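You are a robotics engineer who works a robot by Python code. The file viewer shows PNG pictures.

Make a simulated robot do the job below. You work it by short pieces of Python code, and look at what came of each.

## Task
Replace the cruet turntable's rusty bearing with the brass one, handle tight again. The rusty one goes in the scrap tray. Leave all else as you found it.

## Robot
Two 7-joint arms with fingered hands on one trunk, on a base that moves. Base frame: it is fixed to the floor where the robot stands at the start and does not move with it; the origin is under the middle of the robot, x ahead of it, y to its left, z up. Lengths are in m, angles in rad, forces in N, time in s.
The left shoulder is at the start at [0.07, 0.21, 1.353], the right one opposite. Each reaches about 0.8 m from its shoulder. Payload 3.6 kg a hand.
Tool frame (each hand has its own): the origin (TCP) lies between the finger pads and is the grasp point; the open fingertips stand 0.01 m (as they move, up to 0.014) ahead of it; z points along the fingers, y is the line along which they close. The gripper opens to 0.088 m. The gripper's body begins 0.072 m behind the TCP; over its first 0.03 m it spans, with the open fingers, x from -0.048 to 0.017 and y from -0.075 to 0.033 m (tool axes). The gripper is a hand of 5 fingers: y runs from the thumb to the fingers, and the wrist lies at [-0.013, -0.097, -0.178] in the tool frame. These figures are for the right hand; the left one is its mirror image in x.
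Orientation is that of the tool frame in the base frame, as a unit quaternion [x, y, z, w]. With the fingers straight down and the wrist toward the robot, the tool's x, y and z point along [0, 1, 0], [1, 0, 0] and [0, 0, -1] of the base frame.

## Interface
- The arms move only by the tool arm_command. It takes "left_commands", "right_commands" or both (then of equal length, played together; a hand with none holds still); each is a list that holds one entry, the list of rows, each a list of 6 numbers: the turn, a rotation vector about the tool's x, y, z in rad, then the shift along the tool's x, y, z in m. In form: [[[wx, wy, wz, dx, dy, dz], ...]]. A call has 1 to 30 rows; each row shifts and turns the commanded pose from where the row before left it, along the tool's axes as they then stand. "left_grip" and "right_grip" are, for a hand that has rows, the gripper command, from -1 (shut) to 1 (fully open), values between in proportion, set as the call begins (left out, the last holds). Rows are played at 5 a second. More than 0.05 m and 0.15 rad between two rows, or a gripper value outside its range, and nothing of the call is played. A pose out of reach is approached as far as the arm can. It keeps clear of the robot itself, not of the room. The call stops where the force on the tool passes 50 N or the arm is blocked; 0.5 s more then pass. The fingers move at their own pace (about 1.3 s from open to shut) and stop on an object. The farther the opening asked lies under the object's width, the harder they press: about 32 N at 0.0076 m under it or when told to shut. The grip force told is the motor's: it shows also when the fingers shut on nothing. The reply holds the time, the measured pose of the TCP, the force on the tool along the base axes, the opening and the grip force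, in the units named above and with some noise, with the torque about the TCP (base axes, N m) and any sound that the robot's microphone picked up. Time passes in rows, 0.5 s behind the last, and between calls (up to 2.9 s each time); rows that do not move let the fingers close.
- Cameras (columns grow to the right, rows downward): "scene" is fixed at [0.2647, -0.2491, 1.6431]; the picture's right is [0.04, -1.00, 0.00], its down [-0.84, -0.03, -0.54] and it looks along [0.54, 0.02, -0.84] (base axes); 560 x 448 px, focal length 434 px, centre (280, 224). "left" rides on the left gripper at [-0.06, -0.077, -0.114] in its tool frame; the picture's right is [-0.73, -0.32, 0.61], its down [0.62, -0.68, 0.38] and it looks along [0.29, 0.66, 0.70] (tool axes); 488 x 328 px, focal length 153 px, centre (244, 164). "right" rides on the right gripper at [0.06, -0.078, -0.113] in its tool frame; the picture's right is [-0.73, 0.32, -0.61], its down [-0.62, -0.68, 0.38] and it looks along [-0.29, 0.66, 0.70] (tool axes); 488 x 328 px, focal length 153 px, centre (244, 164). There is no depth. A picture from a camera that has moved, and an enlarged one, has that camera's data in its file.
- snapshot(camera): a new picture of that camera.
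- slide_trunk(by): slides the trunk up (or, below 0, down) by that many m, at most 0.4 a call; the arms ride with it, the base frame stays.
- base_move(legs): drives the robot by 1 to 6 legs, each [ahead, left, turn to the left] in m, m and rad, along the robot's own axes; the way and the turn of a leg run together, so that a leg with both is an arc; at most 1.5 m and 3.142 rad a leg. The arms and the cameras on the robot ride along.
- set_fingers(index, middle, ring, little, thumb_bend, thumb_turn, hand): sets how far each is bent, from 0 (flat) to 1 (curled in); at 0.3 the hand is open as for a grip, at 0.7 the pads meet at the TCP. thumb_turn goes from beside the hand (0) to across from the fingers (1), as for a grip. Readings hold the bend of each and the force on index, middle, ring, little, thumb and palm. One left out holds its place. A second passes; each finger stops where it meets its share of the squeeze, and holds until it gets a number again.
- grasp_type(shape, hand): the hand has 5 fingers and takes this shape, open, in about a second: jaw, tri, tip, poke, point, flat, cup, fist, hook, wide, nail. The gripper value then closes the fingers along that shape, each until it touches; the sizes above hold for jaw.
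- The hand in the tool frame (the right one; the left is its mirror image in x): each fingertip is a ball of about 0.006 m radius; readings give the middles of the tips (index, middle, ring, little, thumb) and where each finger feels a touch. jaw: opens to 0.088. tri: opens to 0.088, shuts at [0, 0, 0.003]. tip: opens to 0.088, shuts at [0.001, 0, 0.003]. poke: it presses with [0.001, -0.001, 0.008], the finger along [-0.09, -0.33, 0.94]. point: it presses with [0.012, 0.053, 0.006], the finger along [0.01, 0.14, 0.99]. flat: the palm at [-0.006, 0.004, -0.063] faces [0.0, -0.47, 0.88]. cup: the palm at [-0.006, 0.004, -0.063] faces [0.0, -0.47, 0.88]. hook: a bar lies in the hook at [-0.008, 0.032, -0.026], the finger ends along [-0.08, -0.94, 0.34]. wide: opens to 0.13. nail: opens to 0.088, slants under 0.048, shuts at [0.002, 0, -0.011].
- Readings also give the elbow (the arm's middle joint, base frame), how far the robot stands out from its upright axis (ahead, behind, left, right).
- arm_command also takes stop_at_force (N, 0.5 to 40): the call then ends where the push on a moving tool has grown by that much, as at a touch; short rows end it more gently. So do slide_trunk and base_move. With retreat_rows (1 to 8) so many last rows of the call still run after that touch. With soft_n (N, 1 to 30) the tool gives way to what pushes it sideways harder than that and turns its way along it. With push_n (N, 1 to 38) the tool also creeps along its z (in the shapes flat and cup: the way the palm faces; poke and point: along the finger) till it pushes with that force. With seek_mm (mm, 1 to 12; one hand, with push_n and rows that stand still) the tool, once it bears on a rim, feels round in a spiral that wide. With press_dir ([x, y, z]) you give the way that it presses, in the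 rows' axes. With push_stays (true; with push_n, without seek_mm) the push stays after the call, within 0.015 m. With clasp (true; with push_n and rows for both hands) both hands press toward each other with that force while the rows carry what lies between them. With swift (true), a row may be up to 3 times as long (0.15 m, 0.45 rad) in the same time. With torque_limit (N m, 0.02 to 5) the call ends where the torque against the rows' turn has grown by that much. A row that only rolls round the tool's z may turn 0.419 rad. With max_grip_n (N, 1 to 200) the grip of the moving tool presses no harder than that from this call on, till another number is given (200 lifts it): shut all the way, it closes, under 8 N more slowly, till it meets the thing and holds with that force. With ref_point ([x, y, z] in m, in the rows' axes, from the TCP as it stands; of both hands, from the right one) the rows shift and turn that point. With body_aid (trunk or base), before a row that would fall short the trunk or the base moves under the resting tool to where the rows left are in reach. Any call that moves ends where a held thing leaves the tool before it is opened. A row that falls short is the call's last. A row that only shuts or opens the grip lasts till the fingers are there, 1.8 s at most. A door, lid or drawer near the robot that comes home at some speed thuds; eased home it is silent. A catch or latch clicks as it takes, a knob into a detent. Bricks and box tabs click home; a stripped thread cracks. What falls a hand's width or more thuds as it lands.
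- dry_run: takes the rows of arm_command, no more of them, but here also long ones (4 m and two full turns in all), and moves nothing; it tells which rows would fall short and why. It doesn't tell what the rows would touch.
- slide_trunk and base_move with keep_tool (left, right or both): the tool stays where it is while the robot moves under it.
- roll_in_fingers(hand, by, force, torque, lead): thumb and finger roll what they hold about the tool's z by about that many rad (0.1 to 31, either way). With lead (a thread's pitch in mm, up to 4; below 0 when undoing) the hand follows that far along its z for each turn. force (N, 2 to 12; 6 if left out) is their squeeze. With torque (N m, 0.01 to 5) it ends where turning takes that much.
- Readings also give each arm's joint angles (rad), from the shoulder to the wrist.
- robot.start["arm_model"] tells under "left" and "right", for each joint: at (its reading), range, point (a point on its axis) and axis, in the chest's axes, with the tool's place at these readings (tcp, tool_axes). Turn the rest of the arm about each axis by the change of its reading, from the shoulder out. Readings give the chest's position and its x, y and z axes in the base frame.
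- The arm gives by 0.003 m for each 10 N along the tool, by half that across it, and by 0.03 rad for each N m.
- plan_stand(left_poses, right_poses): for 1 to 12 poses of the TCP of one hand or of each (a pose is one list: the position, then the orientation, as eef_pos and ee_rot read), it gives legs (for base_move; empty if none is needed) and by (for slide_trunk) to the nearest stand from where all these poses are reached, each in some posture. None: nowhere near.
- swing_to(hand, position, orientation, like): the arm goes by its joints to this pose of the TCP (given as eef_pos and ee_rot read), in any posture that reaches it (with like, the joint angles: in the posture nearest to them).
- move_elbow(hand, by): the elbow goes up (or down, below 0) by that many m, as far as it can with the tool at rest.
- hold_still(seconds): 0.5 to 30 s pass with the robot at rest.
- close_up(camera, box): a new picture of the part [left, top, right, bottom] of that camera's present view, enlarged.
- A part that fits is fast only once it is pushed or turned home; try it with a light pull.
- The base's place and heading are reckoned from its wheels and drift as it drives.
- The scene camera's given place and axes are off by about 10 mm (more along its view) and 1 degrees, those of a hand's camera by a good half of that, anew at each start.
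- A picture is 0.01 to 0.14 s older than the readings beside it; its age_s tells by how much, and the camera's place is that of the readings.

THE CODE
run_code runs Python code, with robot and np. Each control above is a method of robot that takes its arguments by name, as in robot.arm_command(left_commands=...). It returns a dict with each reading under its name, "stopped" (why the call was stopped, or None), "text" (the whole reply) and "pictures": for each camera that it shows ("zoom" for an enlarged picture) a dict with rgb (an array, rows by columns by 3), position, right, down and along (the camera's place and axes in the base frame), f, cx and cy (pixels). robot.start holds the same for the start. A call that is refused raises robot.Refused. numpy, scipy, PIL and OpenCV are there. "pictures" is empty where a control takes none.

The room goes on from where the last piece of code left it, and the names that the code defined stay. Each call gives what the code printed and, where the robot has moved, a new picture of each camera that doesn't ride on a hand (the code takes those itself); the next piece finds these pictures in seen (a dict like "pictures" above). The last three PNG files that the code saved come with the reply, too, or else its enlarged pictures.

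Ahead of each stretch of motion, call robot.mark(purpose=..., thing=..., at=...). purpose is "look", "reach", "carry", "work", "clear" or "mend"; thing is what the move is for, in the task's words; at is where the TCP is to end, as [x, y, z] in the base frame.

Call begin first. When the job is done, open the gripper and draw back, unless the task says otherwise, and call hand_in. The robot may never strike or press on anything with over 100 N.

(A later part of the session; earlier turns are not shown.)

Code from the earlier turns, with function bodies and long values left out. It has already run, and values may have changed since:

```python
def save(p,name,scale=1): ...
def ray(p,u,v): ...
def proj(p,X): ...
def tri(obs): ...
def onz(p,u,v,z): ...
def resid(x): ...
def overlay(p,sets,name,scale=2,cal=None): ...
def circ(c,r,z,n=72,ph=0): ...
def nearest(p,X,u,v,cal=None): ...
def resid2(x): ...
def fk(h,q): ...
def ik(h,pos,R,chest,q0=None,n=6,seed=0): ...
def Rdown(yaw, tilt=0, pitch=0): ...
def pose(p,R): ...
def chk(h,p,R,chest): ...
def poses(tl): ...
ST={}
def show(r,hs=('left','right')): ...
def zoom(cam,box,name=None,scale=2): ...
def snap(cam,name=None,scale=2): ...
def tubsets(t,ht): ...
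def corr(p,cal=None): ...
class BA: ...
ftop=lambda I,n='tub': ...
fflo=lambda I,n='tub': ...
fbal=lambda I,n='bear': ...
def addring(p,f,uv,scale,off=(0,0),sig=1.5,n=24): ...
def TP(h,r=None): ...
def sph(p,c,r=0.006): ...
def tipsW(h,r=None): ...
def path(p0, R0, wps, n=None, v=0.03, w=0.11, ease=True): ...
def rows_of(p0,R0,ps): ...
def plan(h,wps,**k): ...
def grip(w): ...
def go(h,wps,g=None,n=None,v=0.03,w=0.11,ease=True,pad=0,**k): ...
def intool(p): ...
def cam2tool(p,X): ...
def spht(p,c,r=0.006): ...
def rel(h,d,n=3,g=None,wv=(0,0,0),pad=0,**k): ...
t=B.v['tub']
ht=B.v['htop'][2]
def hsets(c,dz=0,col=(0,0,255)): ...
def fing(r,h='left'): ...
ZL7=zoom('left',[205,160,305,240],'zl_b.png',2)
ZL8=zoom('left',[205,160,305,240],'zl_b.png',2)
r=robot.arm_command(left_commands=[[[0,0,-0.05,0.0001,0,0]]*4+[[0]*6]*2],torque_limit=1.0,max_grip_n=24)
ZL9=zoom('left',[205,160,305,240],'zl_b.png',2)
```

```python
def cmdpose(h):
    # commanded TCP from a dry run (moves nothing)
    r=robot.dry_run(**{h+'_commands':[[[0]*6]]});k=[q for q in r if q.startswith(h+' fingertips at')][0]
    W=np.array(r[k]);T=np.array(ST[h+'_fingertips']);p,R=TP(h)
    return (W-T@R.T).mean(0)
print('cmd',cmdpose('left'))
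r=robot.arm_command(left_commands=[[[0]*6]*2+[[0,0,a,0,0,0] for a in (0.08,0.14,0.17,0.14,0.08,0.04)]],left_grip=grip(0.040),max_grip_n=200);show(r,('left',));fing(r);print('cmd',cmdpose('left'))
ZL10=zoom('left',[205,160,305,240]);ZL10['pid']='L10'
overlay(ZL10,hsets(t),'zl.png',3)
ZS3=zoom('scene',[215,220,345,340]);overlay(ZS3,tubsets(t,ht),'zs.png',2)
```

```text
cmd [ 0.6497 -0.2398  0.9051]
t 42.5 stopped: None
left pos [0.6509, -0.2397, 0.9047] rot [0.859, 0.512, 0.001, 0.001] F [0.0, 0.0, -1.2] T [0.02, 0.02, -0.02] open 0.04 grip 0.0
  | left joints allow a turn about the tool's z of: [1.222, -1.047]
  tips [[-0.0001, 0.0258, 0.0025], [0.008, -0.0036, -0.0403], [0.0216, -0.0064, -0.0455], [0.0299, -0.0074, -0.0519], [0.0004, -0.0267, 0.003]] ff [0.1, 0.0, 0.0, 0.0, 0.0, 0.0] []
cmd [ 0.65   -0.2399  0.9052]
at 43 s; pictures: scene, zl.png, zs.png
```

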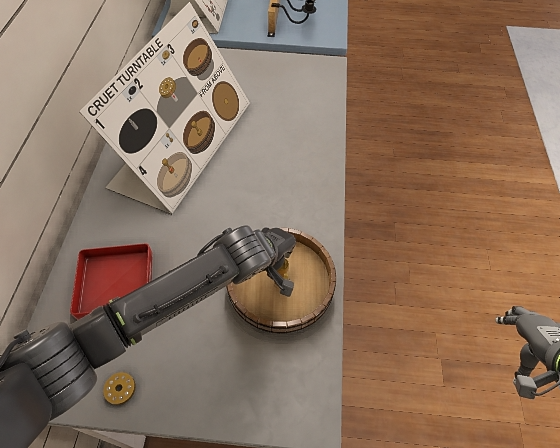

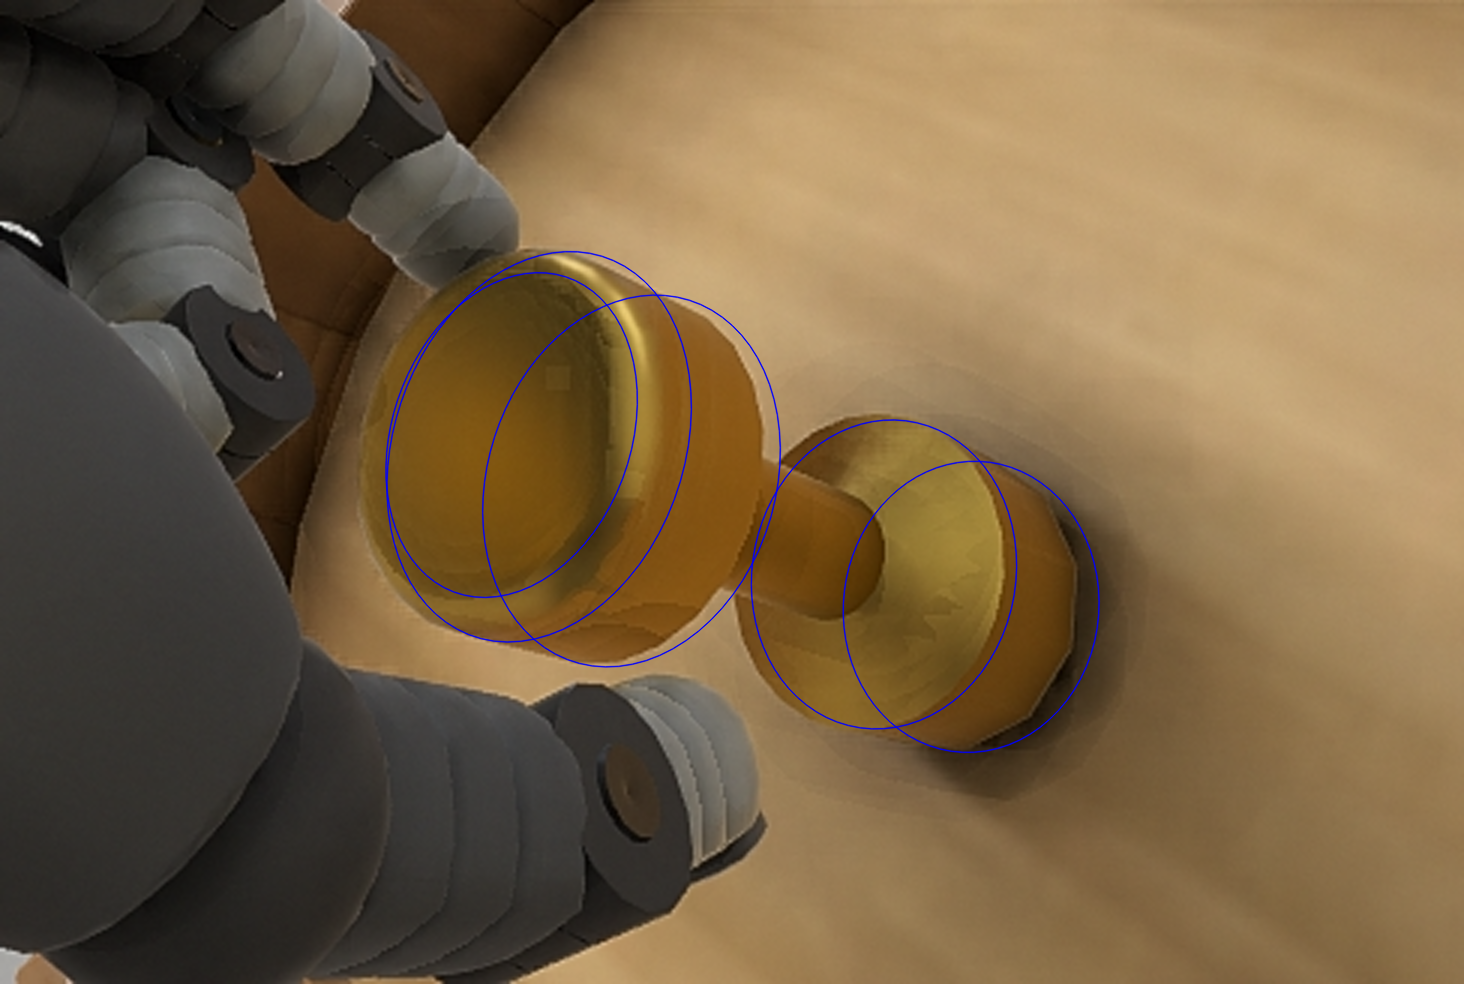

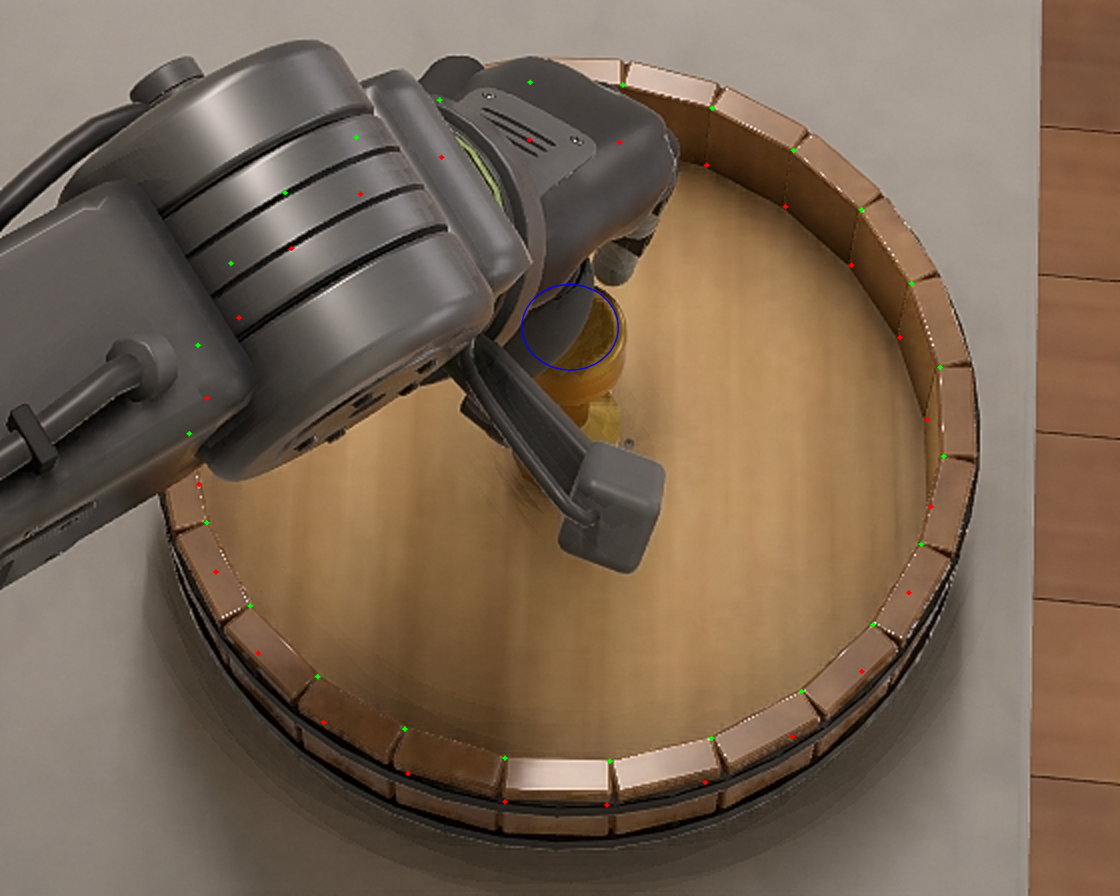

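```python
r=robot.roll_in_fingers(hand='left',by=-6.28,force=7,lead=-1.5);show(r,('left',));fing(r);print('cmd',cmdpose('left'))
ZL11=zoom('left',[205,160,305,240]);ZL11['pid']='L11'
overlay(ZL11,hsets(t),'zl.png',3)
```

```text
t 107.6 stopped: None
left pos [0.6495, -0.2393, 0.9076] rot [0.865, 0.502, -0.001, -0.001] F [0.2, -0.1, -0.4] T [-0.02, 0.0, 0.02] open 0.0357 grip 0.0
  | fingers rolled: -6.283
  | strokes: 7
  tips [[-0.0004, 0.0247, 0.0025], [0.0071, -0.0033, -0.0404], [0.0216, -0.0064, -0.0455], [0.0299, -0.0074, -0.0519], [-0.0004, -0.0239, 0.0023]] ff [0.0, 0.1, 0.0, 0.0, 0.1, 0.0] ['left_mean force: [0.05, -0.07, -0.12]']
cmd [ 0.65   -0.2392  0.9078]
at 108 s; pictures: scene, zl.png
```

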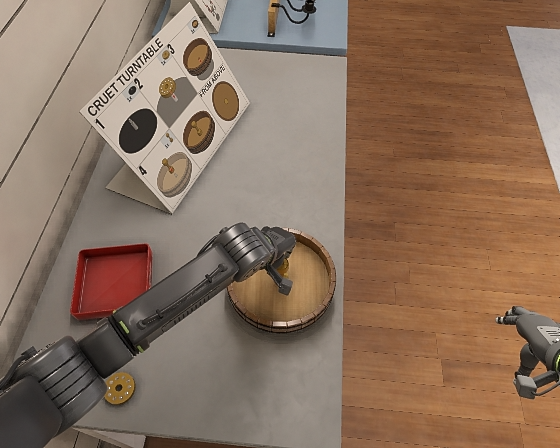

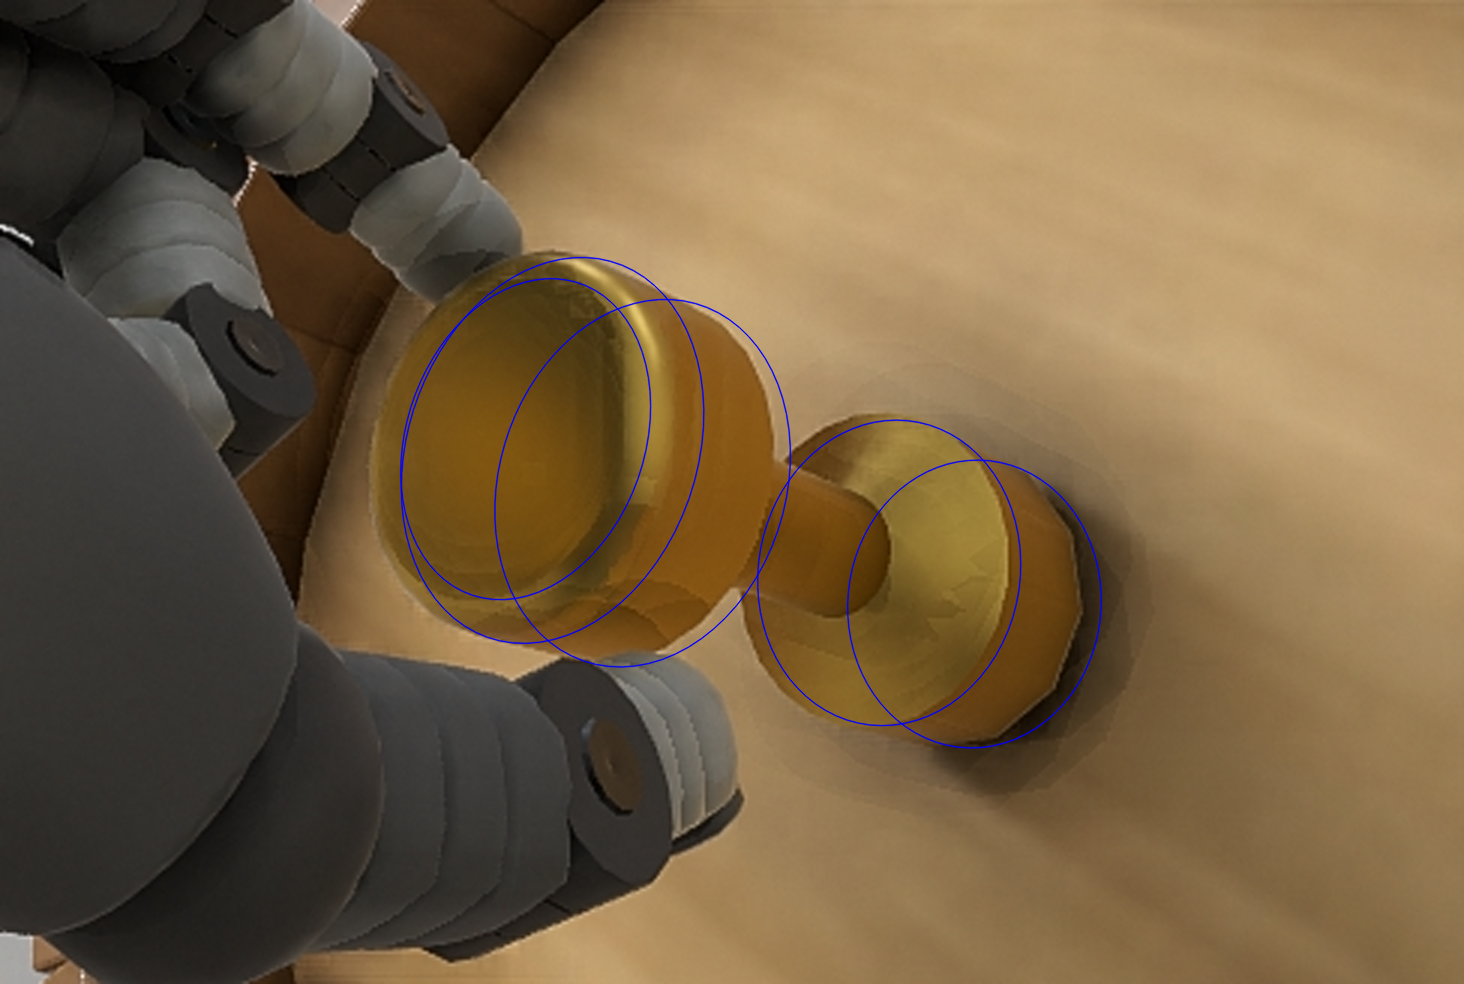

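```python
def prof(n):
    u=np.arange(0,n+1)/n;return np.diff(0.35*u+0.65*(u*u*(3-2*u)))
def mean_force(r,h='left'): return np.array(r.get(h+'_mean force',r[h+'_contact_force']))
def swing(ang,dz,g,n=8,first=1,pad=0,dxy=(0,0),**k):
    rows=[[0]*6]*first;th=0
    for q in prof(n):
        c,s_=np.cos(th),np.sin(th);d=np.array(dxy)*q
        rows.append([0,0,float(ang*q),float(c*d[0]+s_*d[1]),float(-s_*d[0]+c*d[1]),float(-dz*q)]);th+=ang*q
    r=robot.arm_command(left_commands=[rows+[[0]*6]*pad],left_grip=g,**k);ST.update({k:v for k,v in r.items() if k not in('pictures','text')});return r
def brief(r,tag=''):
    p,R=TP('left');tc=[l for l in r['text'].split('\n') if l.startswith('left_touch')]
    print(tag,'t',r['time_s'],r['stopped'],'p',p,'yaw %.2f'%np.arctan2(R[1,1],R[0,1]),'F',mean_force(r),'Tz',r['left_torque'][2],'op',r['left_opening'],tc)
PITCH=0.0013;SW=1.7;PULL=0.0018;UND=6.28+0.6
def centre_to(xy,z):
    c=cmdpose('left');p,R=TP('left');d=R.T@np.array([xy[0]-c[0],xy[1]-c[1],0]);return d[:2],z-c[2]
HX=np.array([0.6498,-0.2405]);ZG=0.9065
dxy,dz=centre_to(HX,ZG)
r=swing(0.97,dz,grip(0.040),n=5,first=0,dxy=dxy);brief(r,'back')
for i in range(3):
    lead=PITCH*SW/6.283
    r=swing(-SW,lead+PULL,-1,pad=2,max_grip_n=9);brief(r,'undo');UND+=SW;ZG+=lead
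    if i==0: ZL12=zoom('left',[205,160,305,240],'zl_a.png',2)
    if r['stopped'] or mean_force(r)[2]>-3.2: break
    r=swing(SW,-PULL,grip(0.040));brief(r,'back')
ZL13=zoom('left',[205,160,305,240]);ZL13['pid']='L13';overlay(ZL13,hsets(t),'zl.png',3);print(cmdpose('left'),UND)
```

```text
back t 109.2 None p [ 0.6492 -0.2417  0.9055] yaw -1.49 F [0.  0.9 0.4] Tz 0.04 op 0.036 []
undo t 112.2 None p [ 0.6504 -0.2393  0.9063] yaw 0.21 F [-0.62  2.3  -3.06] Tz -0.02 op 0.021 ['left_touch: [[0.0001, 0.0132, 0.0046], -, -, -, [0.0015, -0.0166, 0.0015]]']
[ 0.6493 -0.2405  0.909 ] 8.58
at 112 s; pictures: scene, zl_a.png, zl.png
```

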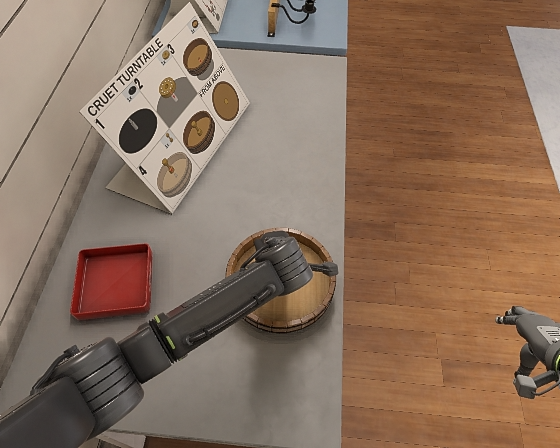

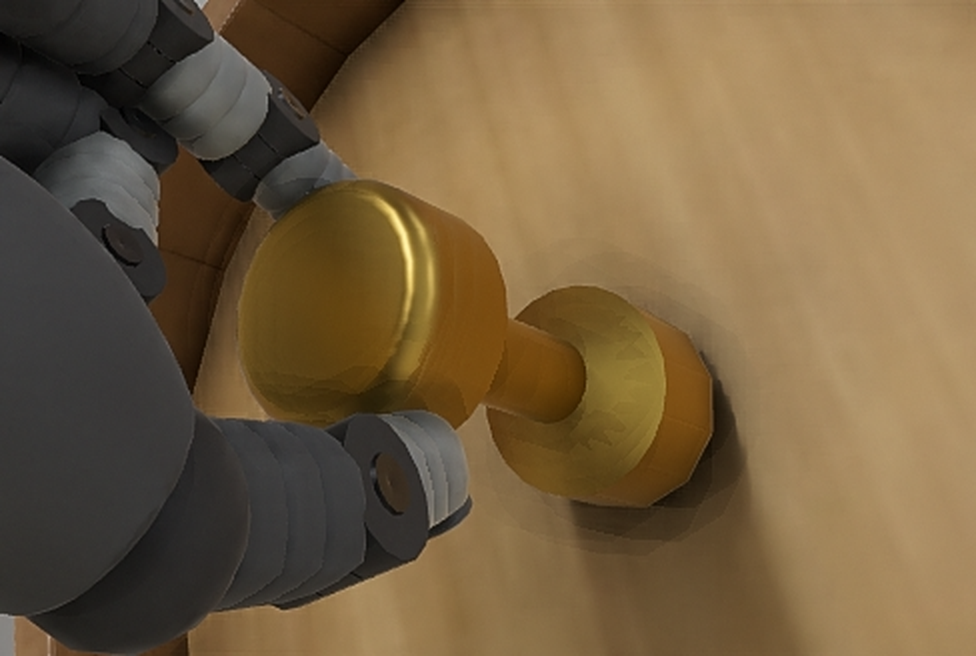

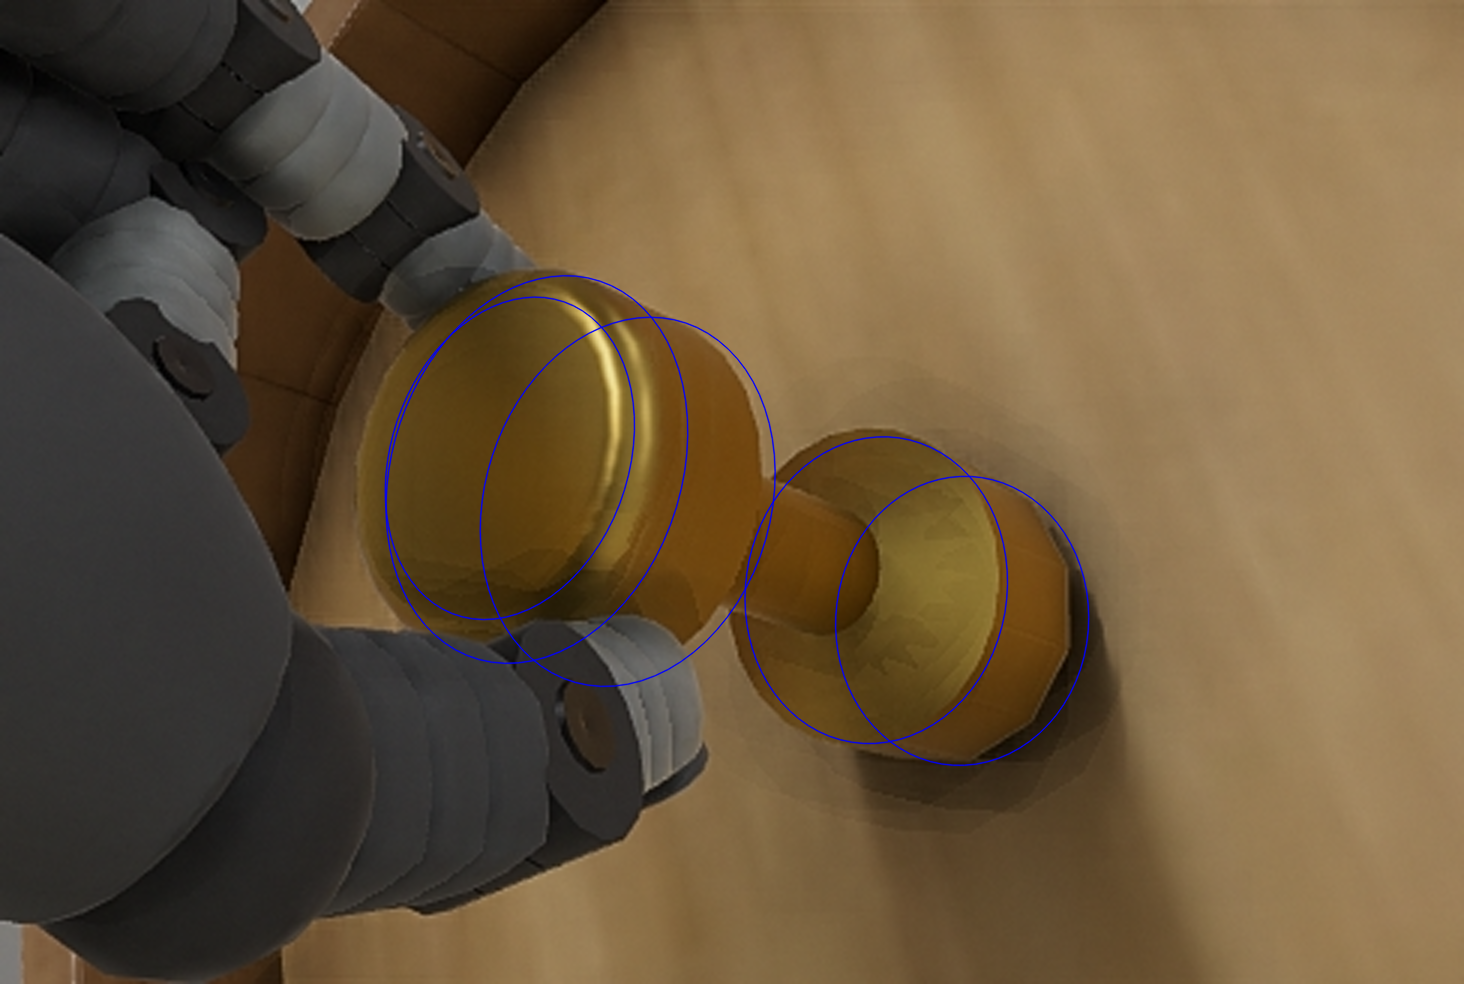

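```python
LOG=[]
def back(ang=SW,w=0.042):
    dxy,dz=centre_to(HX,ZG)
    if np.linalg.norm(dxy)<0.0006: dxy=np.zeros(2)
    r=swing(ang,dz,grip(w),dxy=dxy);brief(r,'back');return r
def undo(pull=0.003):
    global UND,ZG
    lead=PITCH*SW/6.283
    r=swing(-SW,lead+pull,-1,pad=2,max_grip_n=9);brief(r,'undo');UND+=SW;ZG+=lead
    p=zoom('left',[205,160,305,240]);LOG.append((UND,ZG,mean_force(r)[2],p));return r
for i in range(4):
    back();r=undo()
    if r['stopped'] or mean_force(r)[2]>-3.3: break
overlay(LOG[-1][3],hsets(t),'zl.png',3);print(cmdpose('left'),UND/6.283)
```

```text
back t 116.2 None p [ 0.6514 -0.2425  0.9066] yaw -1.48 F [ 0.   0.5 -0.1] Tz -0.03 op 0.0415 []
undo t 119.5 None p [ 0.65   -0.2394  0.9088] yaw 0.21 F [-0.89  4.4  -3.91] Tz -0.04 op 0.0215 ['left_touch: [[-0.001, 0.0136, 0.004], -, -, -, [-0.0001, -0.0155, 0.0028]]']
back t 123.7 None p [ 0.65   -0.2408  0.9075] yaw -1.49 F [0.4 0.4 0.3] Tz -0.01 op 0.0413 []
undo t 126.9 None p [ 0.65   -0.2382  0.9105] yaw 0.21 F [ 0.79  3.54 -4.97] Tz -0.04 op 0.021 ['left_touch: [[-0.0003, 0.0136, 0.0043], -, -, -, [-0.0003, -0.0159, 0.0024]]']
back t 131.2 None p [ 0.6491 -0.2409  0.9074] yaw -1.48 F [-0.7 -0.5  0.9] Tz -0.03 op 0.0424 []
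undo t 134.4 None p [ 0.6482 -0.2398  0.9084] yaw 0.21 F [-2.65  1.76 -4.3 ] Tz 0.01 op 0.0231 ['left_touch: [[0.0003, 0.0125, 0.0027], -, -, -, [-0.0002, -0.0152, 0.0033]]']
back t 138.2 None p [ 0.6506 -0.2392  0.9083] yaw -1.48 F [ 0.7 -0.1  0.6] Tz -0.02 op 0.0414 []
undo t 141.5 None p [ 0.6489 -0.2401  0.9096] yaw 0.21 F [-3.    3.35 -4.74] Tz -0.02 op 0.0243 ['left_touch: [[0.0, 0.0137, 0.0029], -, -, -, [0.0013, -0.016, 0.0022]]']
[ 0.6497 -0.2408  0.9112] 2.4478752188445005
at 142 s; pictures: scene, zl.png
```

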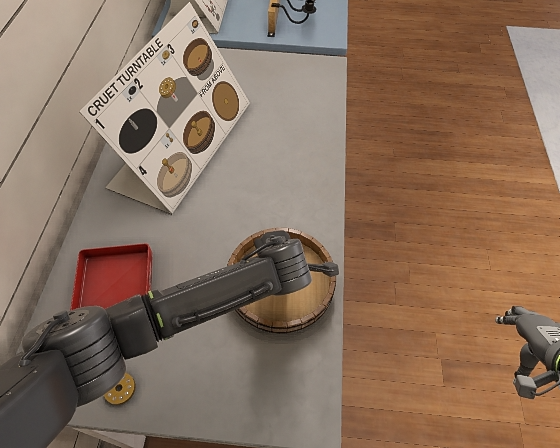

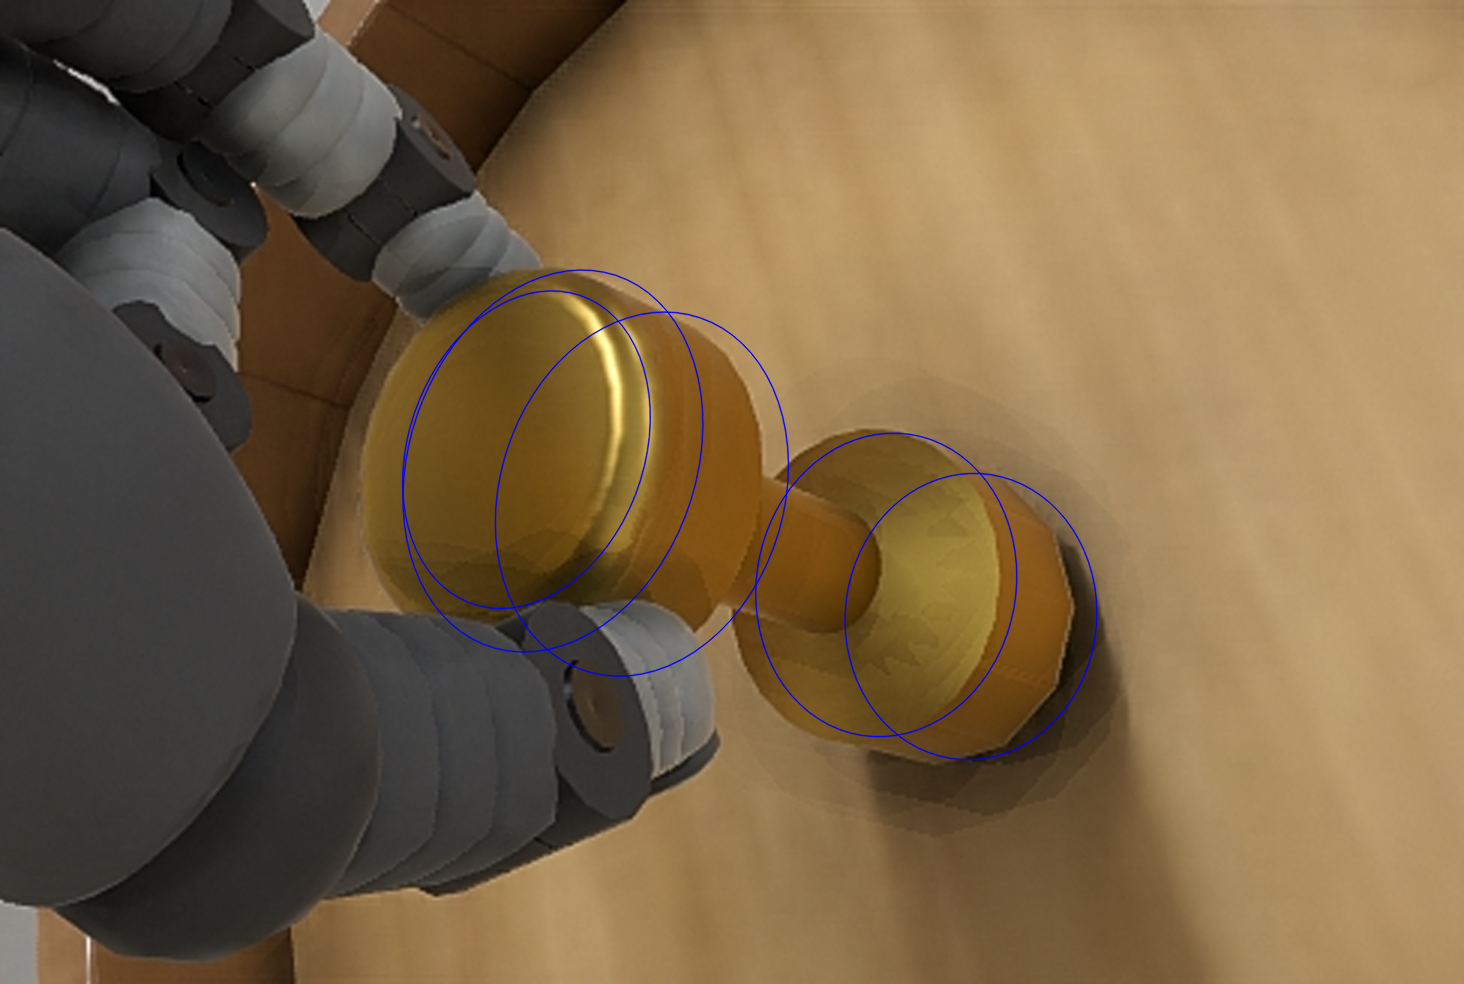

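```python
HX=np.array([0.6494,-0.2398])
for i in range(8):
    back();r=undo()
    if r['stopped'] or mean_force(r)[2]>-3.2: break
overlay(LOG[-1][3],hsets(t),'zl.png',3);print(cmdpose('left'),UND/6.283,r['left_elbow'])
```

```text
back t 145.4 None p [ 0.649  -0.2409  0.9077] yaw -1.49 F [-0.1  0.7  0. ] Tz -0.02 op 0.0419 []
undo t 148.6 None p [ 0.6499 -0.2395  0.9098] yaw 0.21 F [-2.24  1.86 -4.98] Tz -0.05 op 0.0242 ['left_touch: [[-0.0007, 0.0137, 0.0028], -, -, -, [-0.0007, -0.0161, 0.0023]]']
back t 153.3 None p [ 0.6502 -0.2403  0.9077] yaw -1.49 F [ 0.5 -0.3  0. ] Tz -0.01 op 0.0415 []
undo t 156.5 None p [ 0.6501 -0.2387  0.9108] yaw 0.21 F [-0.96  0.88 -5.  ] Tz -0.04 op 0.0225 ['left_touch: [[0.0, 0.0139, 0.0045], -, -, -, [0.0004, -0.0167, 0.0017]]']
back t 160.8 None p [ 0.6501 -0.2397  0.9087] yaw -1.49 F [ 0.3 -0.4 -0.5] Tz -0.01 op 0.0416 []
undo t 164.2 None p [ 0.6507 -0.2398  0.9092] yaw 0.21 F [-0.38  0.95 -3.91] Tz -0.02 op 0.0216 ['left_touch: [[-0.0005, 0.0126, 0.0048], -, -, -, [-0.0006, -0.0157, 0.0033]]']
back t 168.5 None p [ 0.6494 -0.2398  0.9097] yaw -1.49 F [ 0.2 -0.7 -0.5] Tz 0.0 op 0.0422 []
undo t 171.5 None p [ 0.6513 -0.2401  0.9097] yaw 0.21 F [-0.97  0.88 -3.04] Tz -0.04 op 0.0217 ['left_touch: [[-0.0002, 0.0126, 0.0032], -, -, -, [0.0001, -0.0176, 0.0032]]']
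[ 0.6493 -0.2399  0.913 ] 3.5301607512334865 [0.4222, 0.0032, 1.1759]
at 172 s; pictures: scene, zl.png
```

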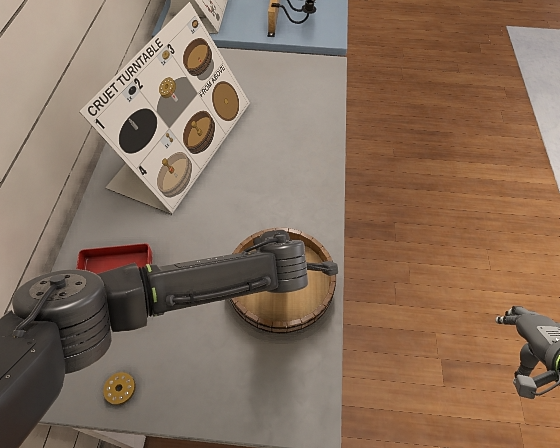

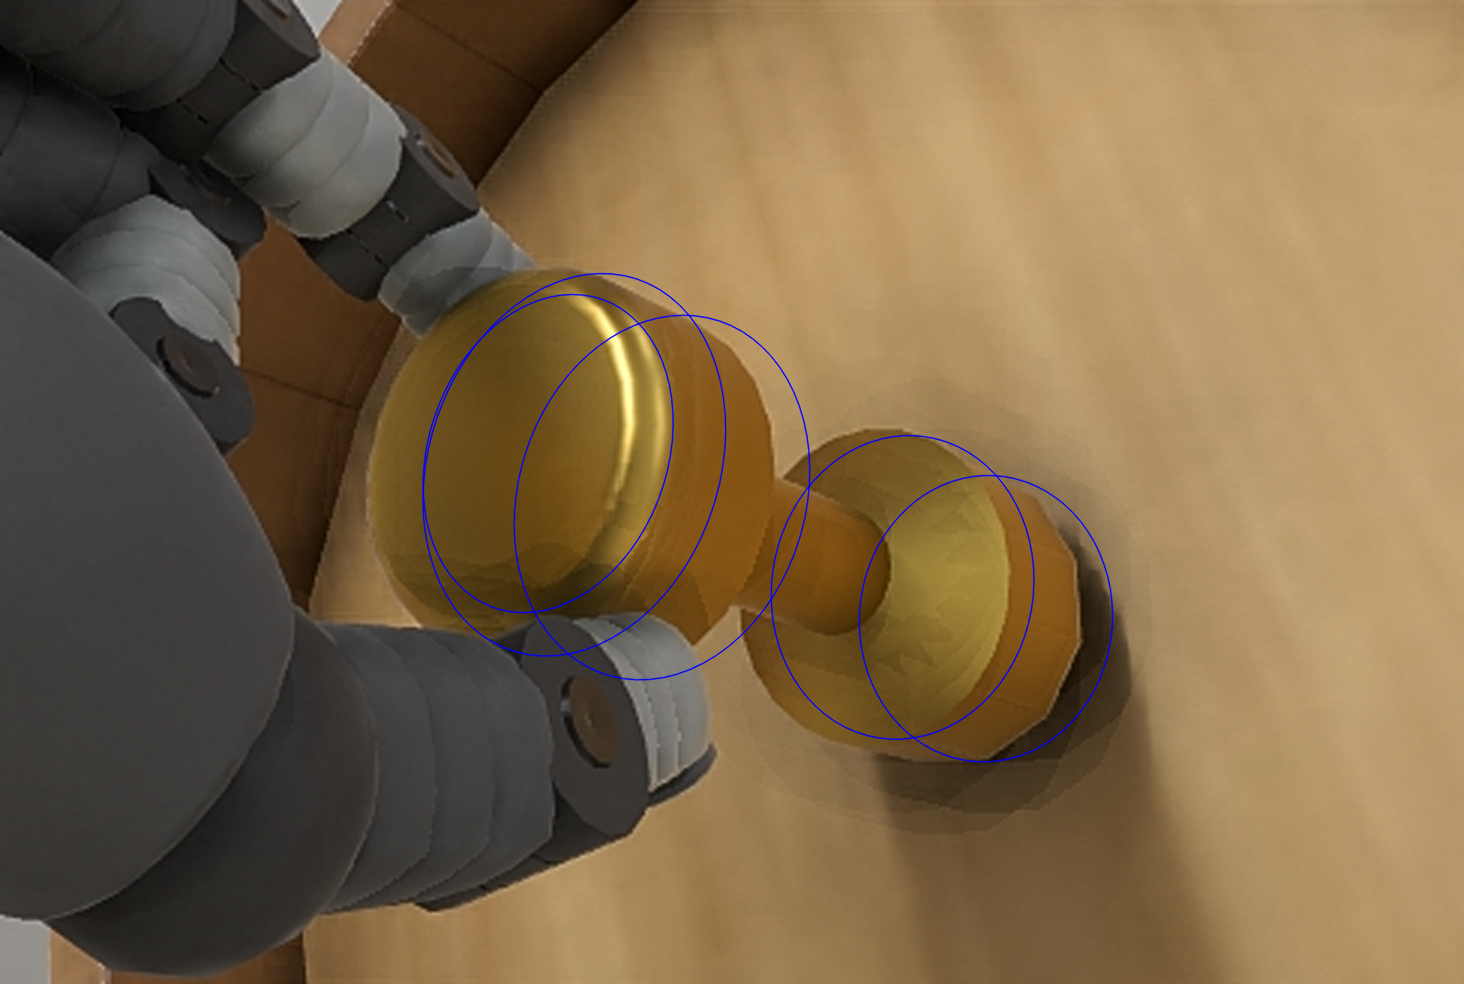

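```python
r=robot.arm_command(left_commands=[[[0,0,0,0,0,-0.0015]]*2+[[0]*6]*3],stop_at_force=5);ST.update({k:v for k,v in r.items() if k not in('pictures','text')});brief(r,'pull');print(cmdpose('left'))
p=zoom('left',[205,160,305,240]);overlay(p,hsets(t),'zl.png',3)
```

```text
pull t 172.7 stopped in row 3 (left hand): the force on the tool changed by as much as was asked; the commanded pose now lies on the row's line, as far along as the tool got p [ 0.6509 -0.2401  0.9096] yaw 0.21 F [ 0.2  1.1 -3.9] Tz -0.1 op 0.0219 ['left_touch: [[0.0, 0.0133, 0.0042], -, -, -, [-0.0009, -0.0162, 0.0024]]']
[ 0.6496 -0.239   0.9121]
at 173 s; pictures: scene, zl.png
```

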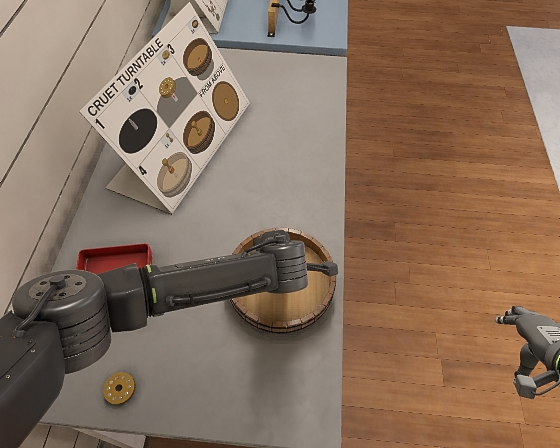

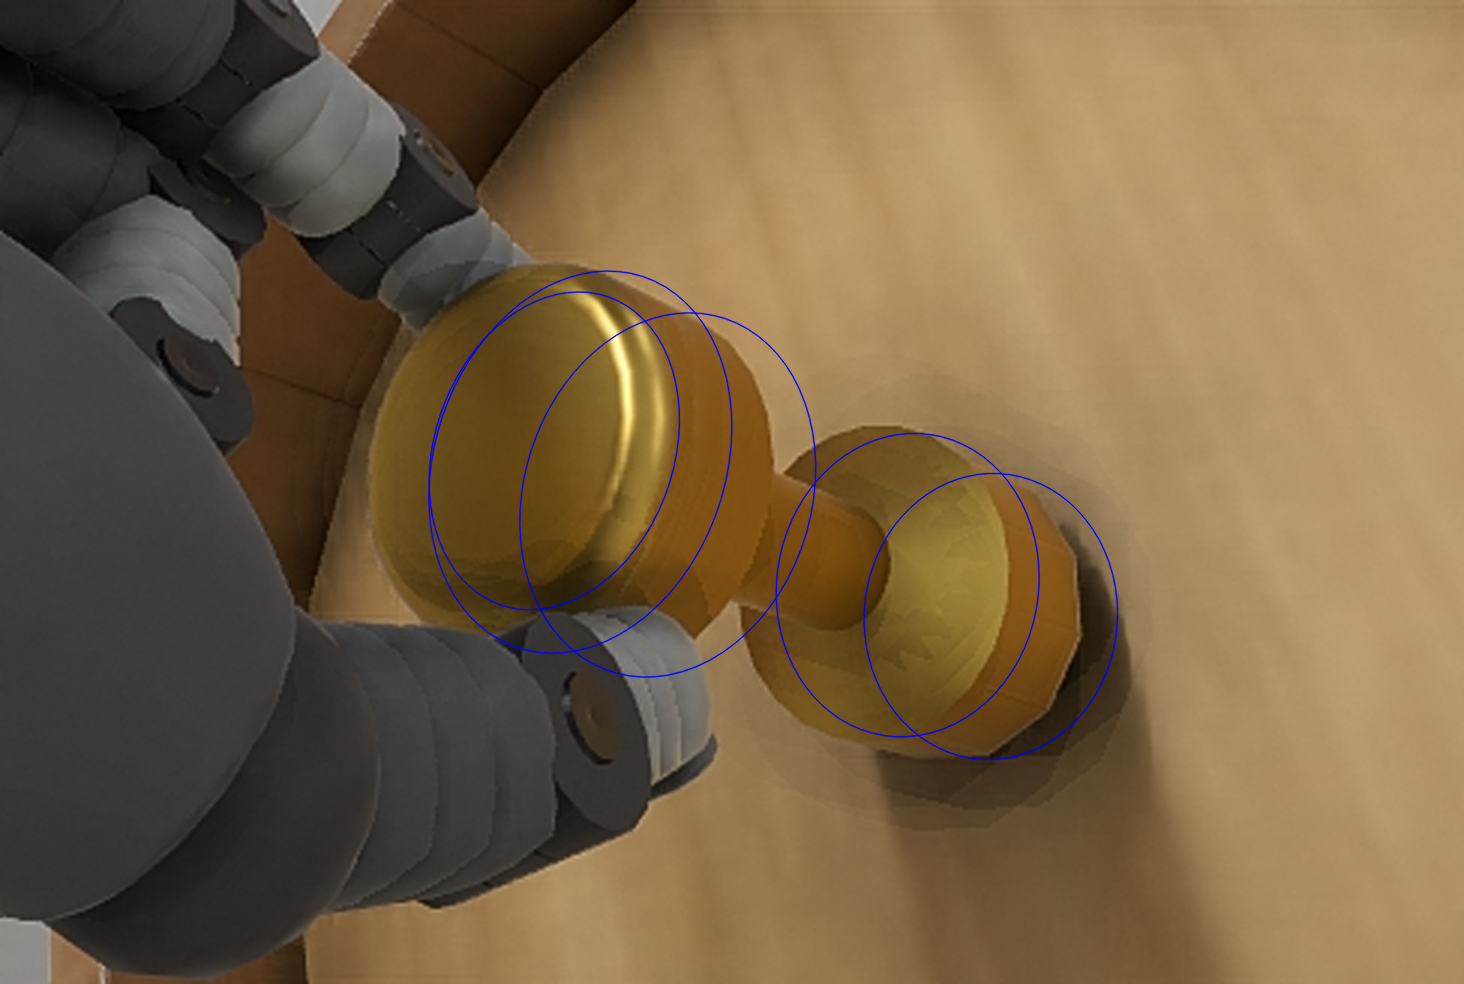

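```python
HX=np.array([0.6492,-0.2396])
for i in range(10):
    back();r=undo(0.0036)
    if r['stopped'] or mean_force(r)[2]>-2.9: break
overlay(LOG[-1][3],hsets(t),'zl.png',3);print(cmdpose('left'),UND/6.283,r['left_elbow'],r['left_joint angles'])
```

```text
back t 176.1 None p [ 0.6502 -0.2396  0.9086] yaw -1.49 F [-0.2  0.1  0.3] Tz -0.01 op 0.042 []
undo t 179.3 None p [ 0.6488 -0.2401  0.9117] yaw 0.21 F [-2.28  2.4  -5.46] Tz -0.03 op 0.0252 ['left_touch: [[-0.0012, 0.0145, 0.0029], -, -, -, [0.0, -0.015, 0.0029]]']
back t 183.0 None p [ 0.6493 -0.2397  0.9099] yaw -1.49 F [-0.4 -0.6  0.2] Tz 0.03 op 0.042 []
undo t 186.1 None p [ 0.649  -0.2405  0.912 ] yaw 0.20 F [-2.54  2.22 -6.41] Tz -0.05 op 0.0226 ['left_touch: [[0.0, 0.0136, 0.0029], -, -, -, [0.0001, -0.0162, 0.003]]']
back t 190.1 None p [ 0.6498 -0.2393  0.9092] yaw -1.49 F [ 0.2  0.1 -0.1] Tz 0.04 op 0.0421 []
undo t 193.8 None p [ 0.6496 -0.2403  0.9138] yaw 0.21 F [-0.26  0.17 -1.81] Tz -0.01 op 0.0243 ['left_touch: [[-0.0008, 0.0159, 0.004], -, -, -, [-0.0017, -0.013, 0.0038]]']
[ 0.6495 -0.2395  0.914 ] 4.341874900525226 [0.4266, 0.0027, 1.1878] [1.021, 0.049, -1.637, 1.175, 0.403, -1.257, 1.628]
at 194 s; pictures: scene, zl.png
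```

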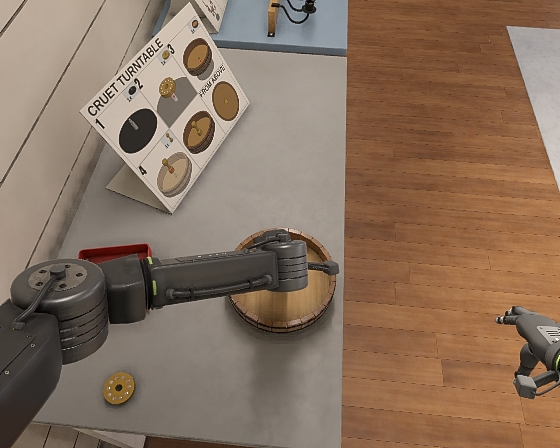

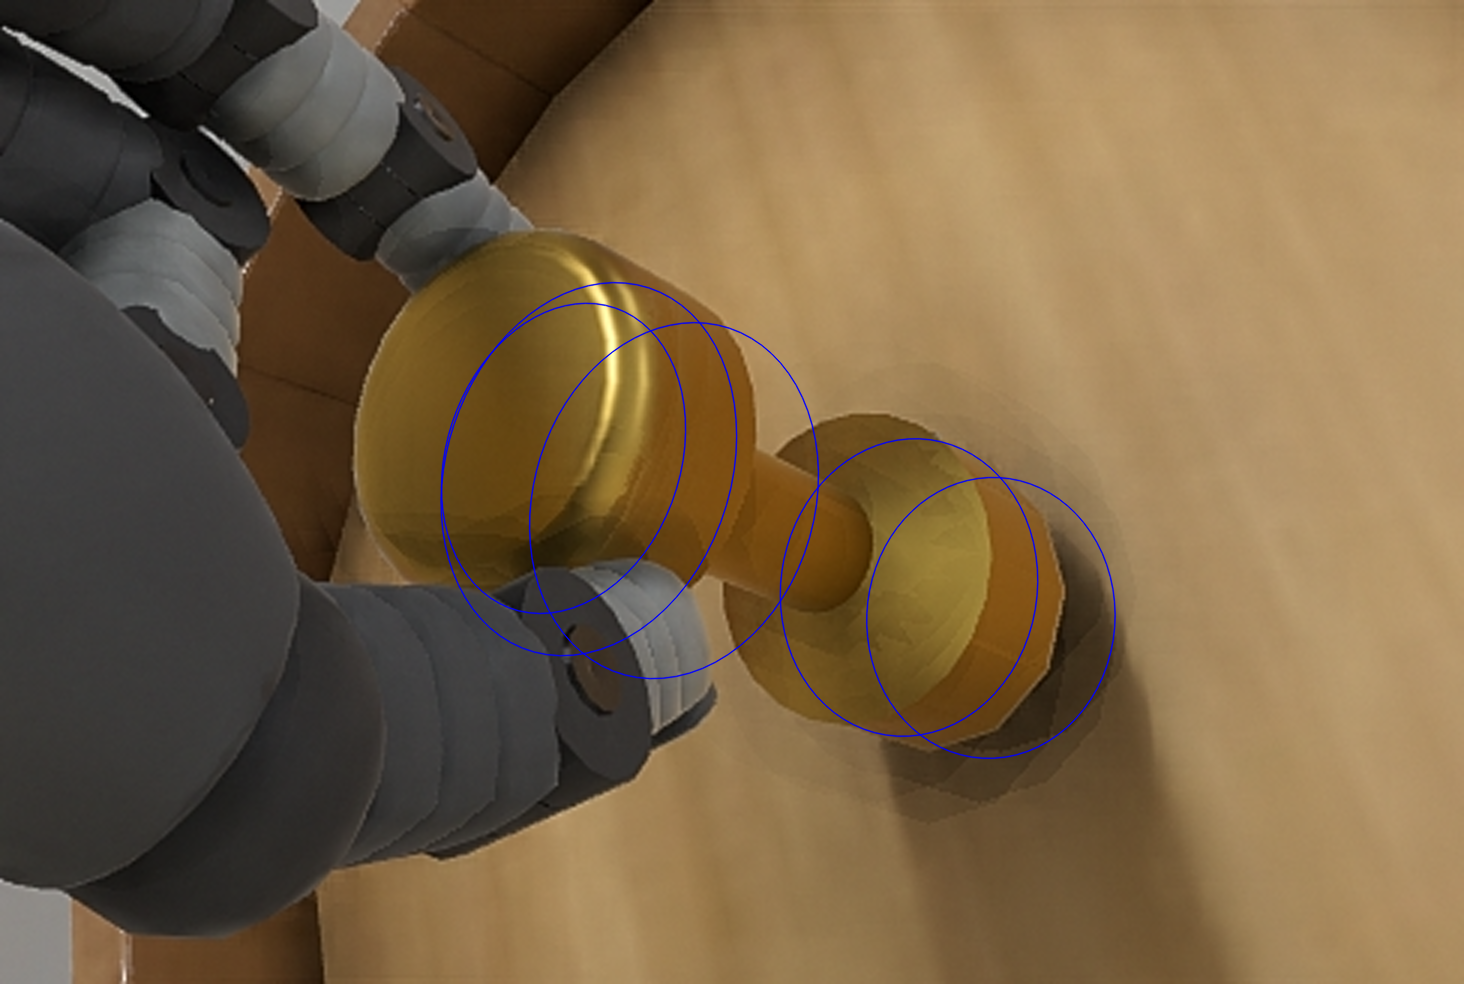

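```python
ZH0=LOG[-1][3]
PARK=np.array([0.72,-0.055])
robot.mark(purpose='carry',thing='handle of the cruet turntable',at=[*map(float,PARK),0.869])
r=robot.arm_command(left_commands=[[[0,0,0,0,0,-0.005]]*7],stop_at_force=5,max_grip_n=11);show(r,('left',));fing(r)
ZL14=zoom('left',[205,160,325,250]);ZL14['pid']='L14';overlay(ZL14,tubsets(t,ht)[:2],'zl.png',3)
ZS4=zoom('scene',[245,245,315,305],'zs.png')
```

```text
t 195.8 stopped: None
left pos [0.6485, -0.2392, 0.9492] rot [0.629, 0.777, 0.0, 0.001] F [0.5, 0.8, -1.9] T [-0.02, 0.01, 0.01] open 0.0244 grip 11.1
  | left joints allow a turn about the tool's z of: [1.047, -0.873]
  tips [[0.0009, 0.0181, 0.003], [0.007, -0.0012, -0.0487], [0.0211, -0.0029, -0.0553], [0.0309, -0.0056, -0.0595], [-0.0007, -0.0165, 0.0019]] ff [10.2, 0.0, 0.0, 0.0, 10.1, 0.1] ['left_touch: [[0.0006, 0.0167, 0.0027], -, -, -, [-0.0004, -0.013, 0.0033]]']
at 196 s; pictures: scene, zl.png, zs.png
```

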